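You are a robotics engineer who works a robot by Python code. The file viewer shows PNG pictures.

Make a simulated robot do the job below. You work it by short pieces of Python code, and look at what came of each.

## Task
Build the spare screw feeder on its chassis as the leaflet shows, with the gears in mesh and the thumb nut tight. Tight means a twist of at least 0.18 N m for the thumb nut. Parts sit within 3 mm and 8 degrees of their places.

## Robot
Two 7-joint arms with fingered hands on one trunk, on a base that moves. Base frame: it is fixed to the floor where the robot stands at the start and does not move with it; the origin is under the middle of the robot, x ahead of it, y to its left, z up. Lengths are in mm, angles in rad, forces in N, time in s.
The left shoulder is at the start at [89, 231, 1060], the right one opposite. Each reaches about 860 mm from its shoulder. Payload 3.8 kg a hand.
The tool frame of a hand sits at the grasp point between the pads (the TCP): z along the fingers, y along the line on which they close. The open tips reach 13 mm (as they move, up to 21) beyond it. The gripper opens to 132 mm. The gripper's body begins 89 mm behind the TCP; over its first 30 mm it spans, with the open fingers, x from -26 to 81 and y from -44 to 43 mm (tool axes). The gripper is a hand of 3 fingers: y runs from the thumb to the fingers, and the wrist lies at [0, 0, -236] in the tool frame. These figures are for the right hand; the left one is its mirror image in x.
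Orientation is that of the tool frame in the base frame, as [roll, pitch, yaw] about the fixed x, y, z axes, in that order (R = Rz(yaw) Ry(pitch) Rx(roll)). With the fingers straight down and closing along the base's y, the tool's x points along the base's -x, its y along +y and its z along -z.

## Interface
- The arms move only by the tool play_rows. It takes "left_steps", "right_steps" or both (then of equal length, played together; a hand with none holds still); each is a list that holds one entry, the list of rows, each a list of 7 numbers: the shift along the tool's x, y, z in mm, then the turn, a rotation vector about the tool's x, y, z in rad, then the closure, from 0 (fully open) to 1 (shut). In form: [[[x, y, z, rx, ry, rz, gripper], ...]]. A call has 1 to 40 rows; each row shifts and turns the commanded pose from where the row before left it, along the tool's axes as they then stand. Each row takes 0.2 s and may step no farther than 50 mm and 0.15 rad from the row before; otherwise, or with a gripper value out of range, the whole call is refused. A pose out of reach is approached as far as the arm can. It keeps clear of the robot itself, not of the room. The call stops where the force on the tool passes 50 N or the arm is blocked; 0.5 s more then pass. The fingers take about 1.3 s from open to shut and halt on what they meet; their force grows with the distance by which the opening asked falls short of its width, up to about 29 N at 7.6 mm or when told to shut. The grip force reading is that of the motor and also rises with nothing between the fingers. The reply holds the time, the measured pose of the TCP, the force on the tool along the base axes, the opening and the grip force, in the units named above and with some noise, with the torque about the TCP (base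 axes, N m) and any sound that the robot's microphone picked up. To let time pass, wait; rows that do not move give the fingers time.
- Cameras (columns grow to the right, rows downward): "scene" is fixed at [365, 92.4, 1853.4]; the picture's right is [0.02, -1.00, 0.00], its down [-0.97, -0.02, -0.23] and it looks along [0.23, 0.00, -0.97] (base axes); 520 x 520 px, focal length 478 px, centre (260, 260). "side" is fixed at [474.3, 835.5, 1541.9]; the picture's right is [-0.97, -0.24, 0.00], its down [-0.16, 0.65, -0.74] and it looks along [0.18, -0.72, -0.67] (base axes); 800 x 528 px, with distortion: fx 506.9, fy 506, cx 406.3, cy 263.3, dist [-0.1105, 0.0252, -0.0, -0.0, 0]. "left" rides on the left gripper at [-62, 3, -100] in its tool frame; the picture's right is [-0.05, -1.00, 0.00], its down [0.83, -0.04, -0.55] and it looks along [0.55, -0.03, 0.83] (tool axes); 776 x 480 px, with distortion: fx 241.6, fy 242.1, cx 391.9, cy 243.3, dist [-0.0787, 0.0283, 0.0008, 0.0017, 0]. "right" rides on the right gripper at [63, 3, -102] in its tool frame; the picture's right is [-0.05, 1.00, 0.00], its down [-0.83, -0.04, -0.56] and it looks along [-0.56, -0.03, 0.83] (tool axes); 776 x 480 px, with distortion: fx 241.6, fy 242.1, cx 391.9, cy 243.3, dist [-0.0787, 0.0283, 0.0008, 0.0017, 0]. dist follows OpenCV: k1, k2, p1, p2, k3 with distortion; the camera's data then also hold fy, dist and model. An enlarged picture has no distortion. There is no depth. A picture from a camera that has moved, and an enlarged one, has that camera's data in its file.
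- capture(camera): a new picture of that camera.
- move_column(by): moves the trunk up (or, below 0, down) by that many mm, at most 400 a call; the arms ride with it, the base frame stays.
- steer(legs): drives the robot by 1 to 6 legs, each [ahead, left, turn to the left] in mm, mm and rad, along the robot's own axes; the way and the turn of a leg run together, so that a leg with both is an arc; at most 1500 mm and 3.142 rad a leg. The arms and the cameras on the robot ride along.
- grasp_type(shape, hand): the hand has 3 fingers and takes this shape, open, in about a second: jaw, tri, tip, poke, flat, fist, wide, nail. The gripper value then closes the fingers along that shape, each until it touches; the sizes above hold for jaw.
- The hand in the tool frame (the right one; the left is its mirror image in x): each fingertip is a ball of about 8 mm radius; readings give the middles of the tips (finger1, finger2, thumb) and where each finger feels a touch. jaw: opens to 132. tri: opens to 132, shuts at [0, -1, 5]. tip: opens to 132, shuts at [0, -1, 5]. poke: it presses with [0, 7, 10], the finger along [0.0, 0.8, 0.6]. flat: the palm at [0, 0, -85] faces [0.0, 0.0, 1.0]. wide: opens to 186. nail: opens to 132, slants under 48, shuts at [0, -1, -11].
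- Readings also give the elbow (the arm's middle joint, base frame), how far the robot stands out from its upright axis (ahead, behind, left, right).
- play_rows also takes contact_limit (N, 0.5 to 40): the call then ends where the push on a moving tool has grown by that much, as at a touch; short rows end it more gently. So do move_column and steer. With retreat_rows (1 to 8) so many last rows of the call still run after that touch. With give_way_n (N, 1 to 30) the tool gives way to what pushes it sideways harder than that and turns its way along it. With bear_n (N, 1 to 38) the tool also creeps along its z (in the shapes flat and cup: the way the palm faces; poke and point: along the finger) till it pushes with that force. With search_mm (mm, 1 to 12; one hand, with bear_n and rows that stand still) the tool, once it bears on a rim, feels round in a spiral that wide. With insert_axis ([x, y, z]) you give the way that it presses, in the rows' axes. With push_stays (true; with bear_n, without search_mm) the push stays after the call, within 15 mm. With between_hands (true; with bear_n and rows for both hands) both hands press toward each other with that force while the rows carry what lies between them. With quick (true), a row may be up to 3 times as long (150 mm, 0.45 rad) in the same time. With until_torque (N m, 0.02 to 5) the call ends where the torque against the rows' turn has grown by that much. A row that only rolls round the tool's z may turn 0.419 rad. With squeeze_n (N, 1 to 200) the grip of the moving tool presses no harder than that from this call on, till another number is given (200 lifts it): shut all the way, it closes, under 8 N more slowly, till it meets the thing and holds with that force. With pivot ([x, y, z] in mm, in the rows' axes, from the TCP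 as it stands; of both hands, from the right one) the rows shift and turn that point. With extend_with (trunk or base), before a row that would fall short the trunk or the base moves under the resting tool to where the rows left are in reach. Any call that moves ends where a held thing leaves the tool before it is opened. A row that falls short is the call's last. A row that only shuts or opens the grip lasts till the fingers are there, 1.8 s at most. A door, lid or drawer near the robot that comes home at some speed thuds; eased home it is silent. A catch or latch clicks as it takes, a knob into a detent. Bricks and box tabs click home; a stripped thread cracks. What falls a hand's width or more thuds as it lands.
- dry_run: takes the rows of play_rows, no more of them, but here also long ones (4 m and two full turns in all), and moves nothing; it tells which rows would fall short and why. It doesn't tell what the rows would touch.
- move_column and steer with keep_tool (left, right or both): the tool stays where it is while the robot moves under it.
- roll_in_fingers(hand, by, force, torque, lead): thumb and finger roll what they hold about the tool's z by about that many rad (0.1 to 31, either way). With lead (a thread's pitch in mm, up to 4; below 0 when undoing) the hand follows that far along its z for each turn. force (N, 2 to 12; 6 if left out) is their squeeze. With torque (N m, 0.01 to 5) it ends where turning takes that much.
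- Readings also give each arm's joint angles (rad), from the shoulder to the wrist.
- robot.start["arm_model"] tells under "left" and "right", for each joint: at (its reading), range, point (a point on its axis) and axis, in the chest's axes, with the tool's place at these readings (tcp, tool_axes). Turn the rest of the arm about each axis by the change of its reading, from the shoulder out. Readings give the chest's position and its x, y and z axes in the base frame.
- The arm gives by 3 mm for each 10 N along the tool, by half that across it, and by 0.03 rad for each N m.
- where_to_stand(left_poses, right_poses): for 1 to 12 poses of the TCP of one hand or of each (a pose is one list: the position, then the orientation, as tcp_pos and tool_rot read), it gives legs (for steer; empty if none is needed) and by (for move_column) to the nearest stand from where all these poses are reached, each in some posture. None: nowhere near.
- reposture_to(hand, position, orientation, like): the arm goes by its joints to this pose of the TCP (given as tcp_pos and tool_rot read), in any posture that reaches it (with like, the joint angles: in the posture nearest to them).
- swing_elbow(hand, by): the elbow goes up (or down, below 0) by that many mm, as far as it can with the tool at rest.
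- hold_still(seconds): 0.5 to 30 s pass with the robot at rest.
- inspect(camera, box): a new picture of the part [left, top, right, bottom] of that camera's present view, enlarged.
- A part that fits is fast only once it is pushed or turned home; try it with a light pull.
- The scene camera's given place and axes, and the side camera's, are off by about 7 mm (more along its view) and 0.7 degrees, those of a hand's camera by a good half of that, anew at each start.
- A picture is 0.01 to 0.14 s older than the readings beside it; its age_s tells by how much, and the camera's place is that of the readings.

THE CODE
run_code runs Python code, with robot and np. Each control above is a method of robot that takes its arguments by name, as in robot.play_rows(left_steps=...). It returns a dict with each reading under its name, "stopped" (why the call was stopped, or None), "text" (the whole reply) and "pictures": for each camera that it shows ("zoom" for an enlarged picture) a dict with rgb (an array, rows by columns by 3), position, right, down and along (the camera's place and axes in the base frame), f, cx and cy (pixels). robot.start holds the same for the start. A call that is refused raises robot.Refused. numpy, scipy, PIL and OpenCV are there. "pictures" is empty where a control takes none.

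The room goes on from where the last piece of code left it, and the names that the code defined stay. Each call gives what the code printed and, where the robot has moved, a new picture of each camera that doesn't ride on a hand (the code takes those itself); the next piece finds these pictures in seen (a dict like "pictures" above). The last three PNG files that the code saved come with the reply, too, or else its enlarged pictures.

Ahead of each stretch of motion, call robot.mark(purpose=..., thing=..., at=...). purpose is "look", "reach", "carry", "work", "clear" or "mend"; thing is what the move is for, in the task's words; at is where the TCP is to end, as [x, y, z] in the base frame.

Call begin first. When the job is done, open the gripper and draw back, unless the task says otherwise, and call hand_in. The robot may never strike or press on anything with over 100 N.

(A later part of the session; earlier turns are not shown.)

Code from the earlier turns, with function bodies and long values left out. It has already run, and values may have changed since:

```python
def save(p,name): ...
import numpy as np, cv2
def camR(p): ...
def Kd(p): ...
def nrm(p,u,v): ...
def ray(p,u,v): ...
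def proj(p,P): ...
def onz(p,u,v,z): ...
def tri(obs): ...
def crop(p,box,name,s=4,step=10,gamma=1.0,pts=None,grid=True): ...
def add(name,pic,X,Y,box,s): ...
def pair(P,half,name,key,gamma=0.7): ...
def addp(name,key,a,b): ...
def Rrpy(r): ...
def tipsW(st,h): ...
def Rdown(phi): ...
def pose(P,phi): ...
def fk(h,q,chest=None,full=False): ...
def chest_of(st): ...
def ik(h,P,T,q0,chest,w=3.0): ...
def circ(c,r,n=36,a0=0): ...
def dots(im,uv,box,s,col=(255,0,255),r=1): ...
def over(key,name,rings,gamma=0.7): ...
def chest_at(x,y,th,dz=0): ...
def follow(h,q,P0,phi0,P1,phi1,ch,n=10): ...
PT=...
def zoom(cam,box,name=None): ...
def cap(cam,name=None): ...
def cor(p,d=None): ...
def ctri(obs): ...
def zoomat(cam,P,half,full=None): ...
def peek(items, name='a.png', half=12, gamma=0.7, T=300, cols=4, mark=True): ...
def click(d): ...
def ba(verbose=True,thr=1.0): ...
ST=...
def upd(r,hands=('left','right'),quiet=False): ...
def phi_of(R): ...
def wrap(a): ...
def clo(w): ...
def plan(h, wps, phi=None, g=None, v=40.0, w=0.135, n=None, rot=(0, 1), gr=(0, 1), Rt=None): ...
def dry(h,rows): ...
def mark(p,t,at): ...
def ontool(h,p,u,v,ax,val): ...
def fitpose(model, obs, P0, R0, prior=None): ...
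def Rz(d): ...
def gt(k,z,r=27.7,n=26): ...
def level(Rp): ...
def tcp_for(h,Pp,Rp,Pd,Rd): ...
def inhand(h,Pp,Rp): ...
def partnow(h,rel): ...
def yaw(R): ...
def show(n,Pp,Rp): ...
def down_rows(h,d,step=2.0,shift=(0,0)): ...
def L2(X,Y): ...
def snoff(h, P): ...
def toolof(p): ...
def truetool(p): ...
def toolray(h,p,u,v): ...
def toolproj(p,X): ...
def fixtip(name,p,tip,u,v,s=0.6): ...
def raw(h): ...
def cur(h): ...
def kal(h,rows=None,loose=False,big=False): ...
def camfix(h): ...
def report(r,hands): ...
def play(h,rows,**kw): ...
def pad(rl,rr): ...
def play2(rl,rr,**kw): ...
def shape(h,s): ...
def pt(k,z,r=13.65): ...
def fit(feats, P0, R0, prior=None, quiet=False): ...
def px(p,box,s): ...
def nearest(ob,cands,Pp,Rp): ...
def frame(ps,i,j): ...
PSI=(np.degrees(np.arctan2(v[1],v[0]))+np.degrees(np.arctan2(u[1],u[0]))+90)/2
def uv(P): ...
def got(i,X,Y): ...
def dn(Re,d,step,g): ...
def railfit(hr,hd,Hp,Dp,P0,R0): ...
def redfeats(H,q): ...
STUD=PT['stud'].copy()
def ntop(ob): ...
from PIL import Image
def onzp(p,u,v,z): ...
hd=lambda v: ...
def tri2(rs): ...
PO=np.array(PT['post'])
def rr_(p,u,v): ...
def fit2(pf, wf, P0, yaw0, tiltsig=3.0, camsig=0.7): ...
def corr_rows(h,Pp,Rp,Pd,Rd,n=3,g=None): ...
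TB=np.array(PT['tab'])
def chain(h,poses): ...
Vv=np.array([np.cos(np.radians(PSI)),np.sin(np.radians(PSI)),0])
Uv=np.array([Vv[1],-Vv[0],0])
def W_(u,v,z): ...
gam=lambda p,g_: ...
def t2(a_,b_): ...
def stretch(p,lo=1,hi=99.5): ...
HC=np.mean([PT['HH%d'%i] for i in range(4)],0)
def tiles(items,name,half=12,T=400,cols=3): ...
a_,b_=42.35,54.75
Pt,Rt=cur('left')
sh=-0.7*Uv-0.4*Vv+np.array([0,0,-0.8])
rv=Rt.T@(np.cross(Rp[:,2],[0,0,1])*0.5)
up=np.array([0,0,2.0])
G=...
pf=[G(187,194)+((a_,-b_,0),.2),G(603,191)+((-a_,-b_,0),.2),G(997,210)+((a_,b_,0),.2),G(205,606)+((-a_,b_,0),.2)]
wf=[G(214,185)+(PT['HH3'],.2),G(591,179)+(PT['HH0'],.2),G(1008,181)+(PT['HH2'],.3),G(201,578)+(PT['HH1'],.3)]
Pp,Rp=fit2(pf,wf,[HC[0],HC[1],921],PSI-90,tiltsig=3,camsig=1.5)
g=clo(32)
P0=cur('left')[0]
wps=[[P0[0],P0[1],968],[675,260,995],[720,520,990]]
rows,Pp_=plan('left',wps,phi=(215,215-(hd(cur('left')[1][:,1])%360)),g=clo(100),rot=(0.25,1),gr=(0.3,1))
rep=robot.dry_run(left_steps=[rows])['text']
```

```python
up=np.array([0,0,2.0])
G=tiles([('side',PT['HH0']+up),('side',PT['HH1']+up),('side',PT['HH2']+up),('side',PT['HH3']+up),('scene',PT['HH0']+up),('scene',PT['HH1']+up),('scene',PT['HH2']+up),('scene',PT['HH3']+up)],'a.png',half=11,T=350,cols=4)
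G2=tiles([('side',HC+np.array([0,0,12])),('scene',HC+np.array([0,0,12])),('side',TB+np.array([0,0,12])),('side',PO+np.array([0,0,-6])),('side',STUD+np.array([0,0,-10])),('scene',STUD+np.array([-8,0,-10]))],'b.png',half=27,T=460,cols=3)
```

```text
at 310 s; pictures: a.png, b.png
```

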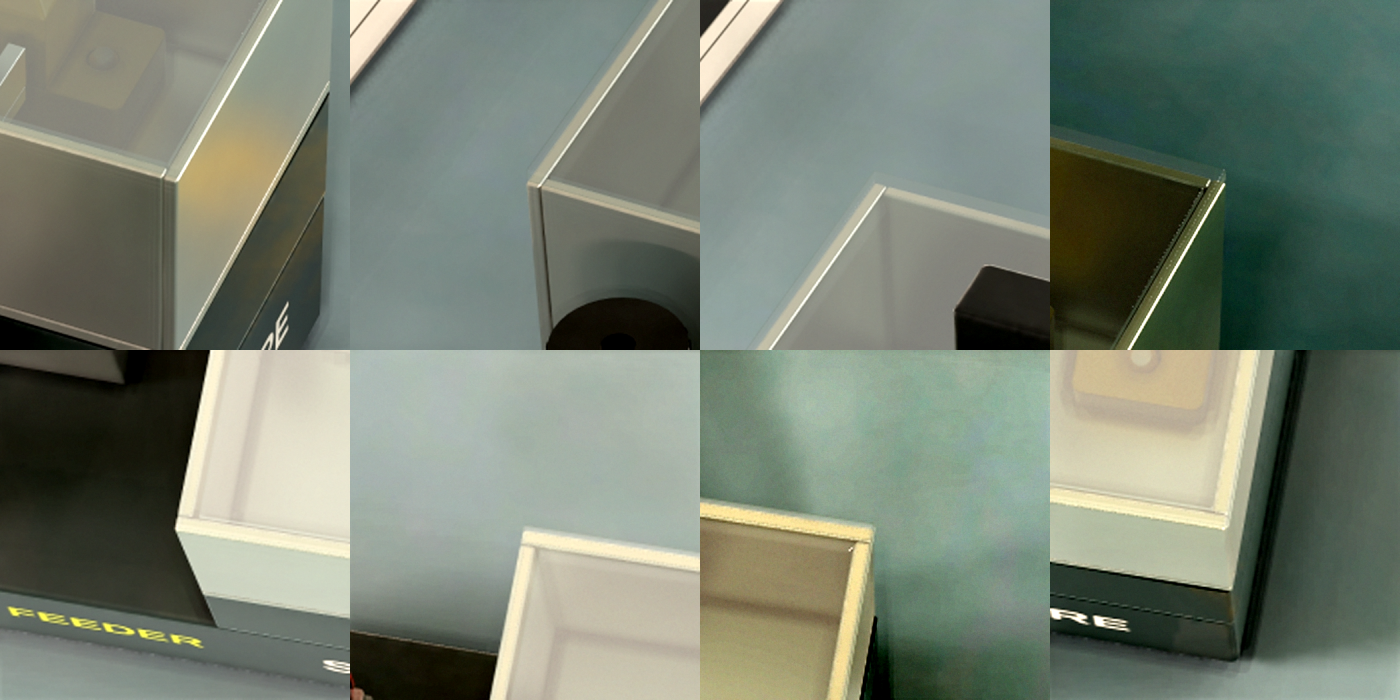

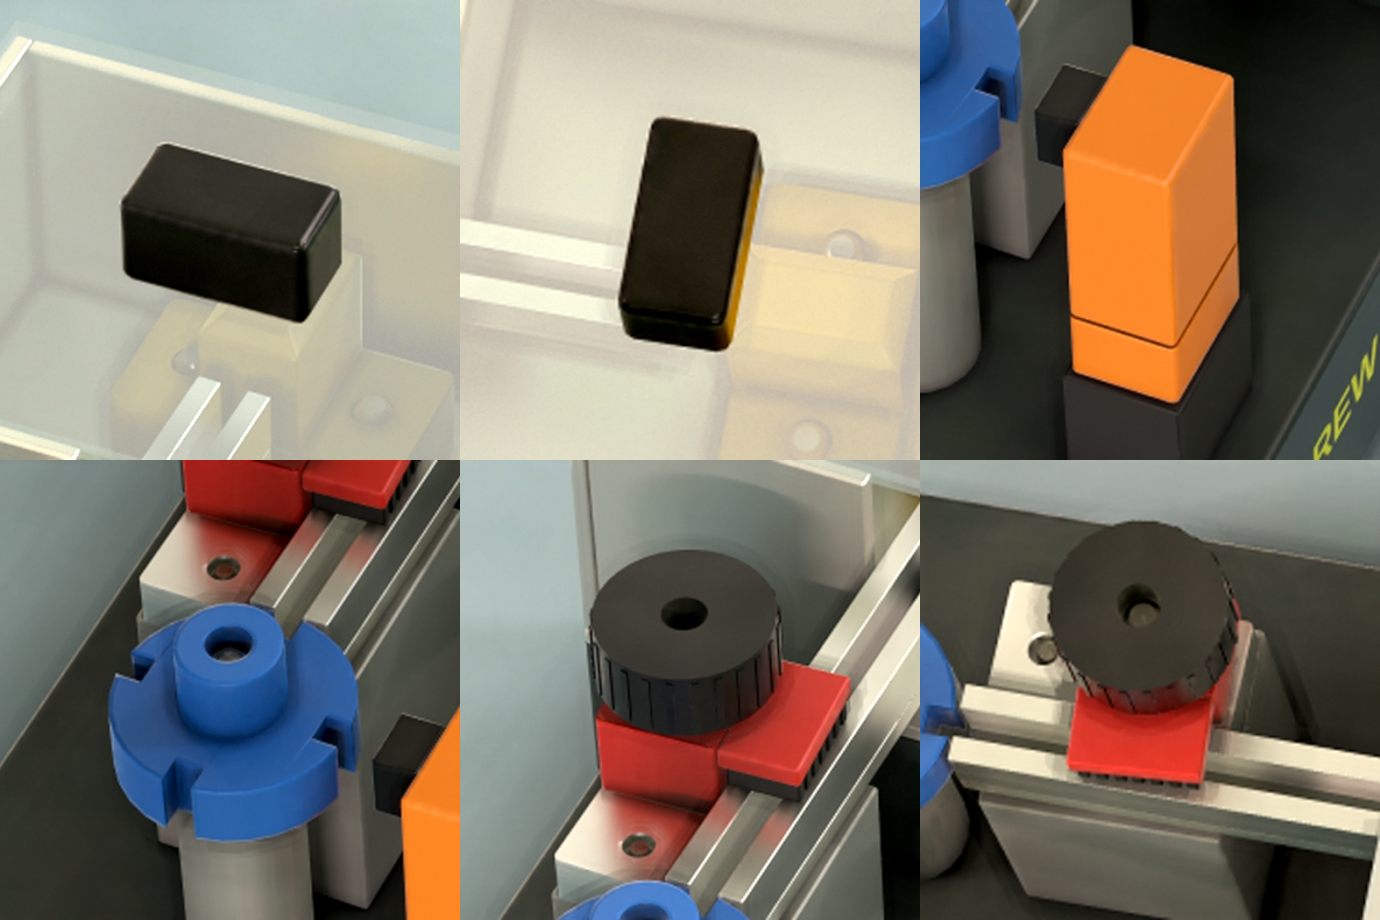

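```python
def R2(g_,X,Y):
    cam,p,u,v=g_(X,Y); return rr_(cor(p),u,v)
def T2(a,b): return tri2([R2(G2,*a),R2(G2,*b)])
def Zp(g_,X,Y,z):
    o,d=R2(g_,X,Y); return o+d*(z-o[2])/d[2]
hq=[T2((121,203),(651,116)),T2((162,141),(760,131)),T2((340,190),(724,324)),T2((302,251),(618,308))]
print('handle',[np.round(uv(x),1).tolist() for x in hq],uv(np.mean(hq,0)))
print('nut',uv(T2((683,613),(1138,604))))
l1,l2=Zp(G2,1068,758,910.2),Zp(G2,1204,771,910.2); r1,r2=Zp(G2,951,737,902),Zp(G2,1378,810,902)
print('brush edge',hd(l2-l1)+90,'rail',hd(r2-r1)+90,uv((l1+l2)/2))
s1,s2=Zp(G2,799,771,910.2),Zp(G2,851,677,910.2); print('brush side view',hd(s2-s1)+90)
n1=Zp(G2,177,778,902); n2=Zp(G2,346,735,902); print('disc notches',hd(n1-PO)-90,hd(n2-PO)%360-180, 'hub',uv(Zp(G2,228,643,912.9)))
sq=[Zp(G2,*p_,904.3) for p_ in ((1063,151),(1131,44),(1234,76),(1168,184))]; print('sensor top',uv(np.mean(sq,0)),hd(sq[1]-sq[0])+90)
sb=[Zp(G2,*p_,860.8) for p_ in ((1073,372),(1177,404),(1240,298))]; print('sensor foot',[np.round(uv(x),1).tolist() for x in sb])
print(ST['left_tcp_pos'],ST['right_tcp_pos'],ST['left_grip_width'],ST['right_grip_width'])
```

```text
handle [[-8.0, 14.1, 936.5], [7.7, 14.7, 936.0], [7.8, -14.1, 935.7], [-7.4, -14.5, 936.3]] [  0.01   0.07 936.11]
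nut [-82.79  15.24 924.84]
brush edge -5.099394143375221 rail -9.489147267858527 [-81.07  -4.44 910.2 ]
brush side view -5.779228390651326
disc notches -10.702597481566698 -9.011161774958964 hub [-127.43    0.18  912.9 ]
sensor top [-126.64  -37.56  904.3 ] -9.930605441904206
sensor foot [[-138.9, -30.2, 860.8], [-138.5, -45.8, 860.8], [-117.9, -46.0, 860.8]]
[721.2, 520.1, 991.5] [669.5, -150.5, 989.0] 98.7 24.2
at 310 s; pictures: none, as the robot has not moved
```

Request:
hand_in()

```text
Handed in.
```

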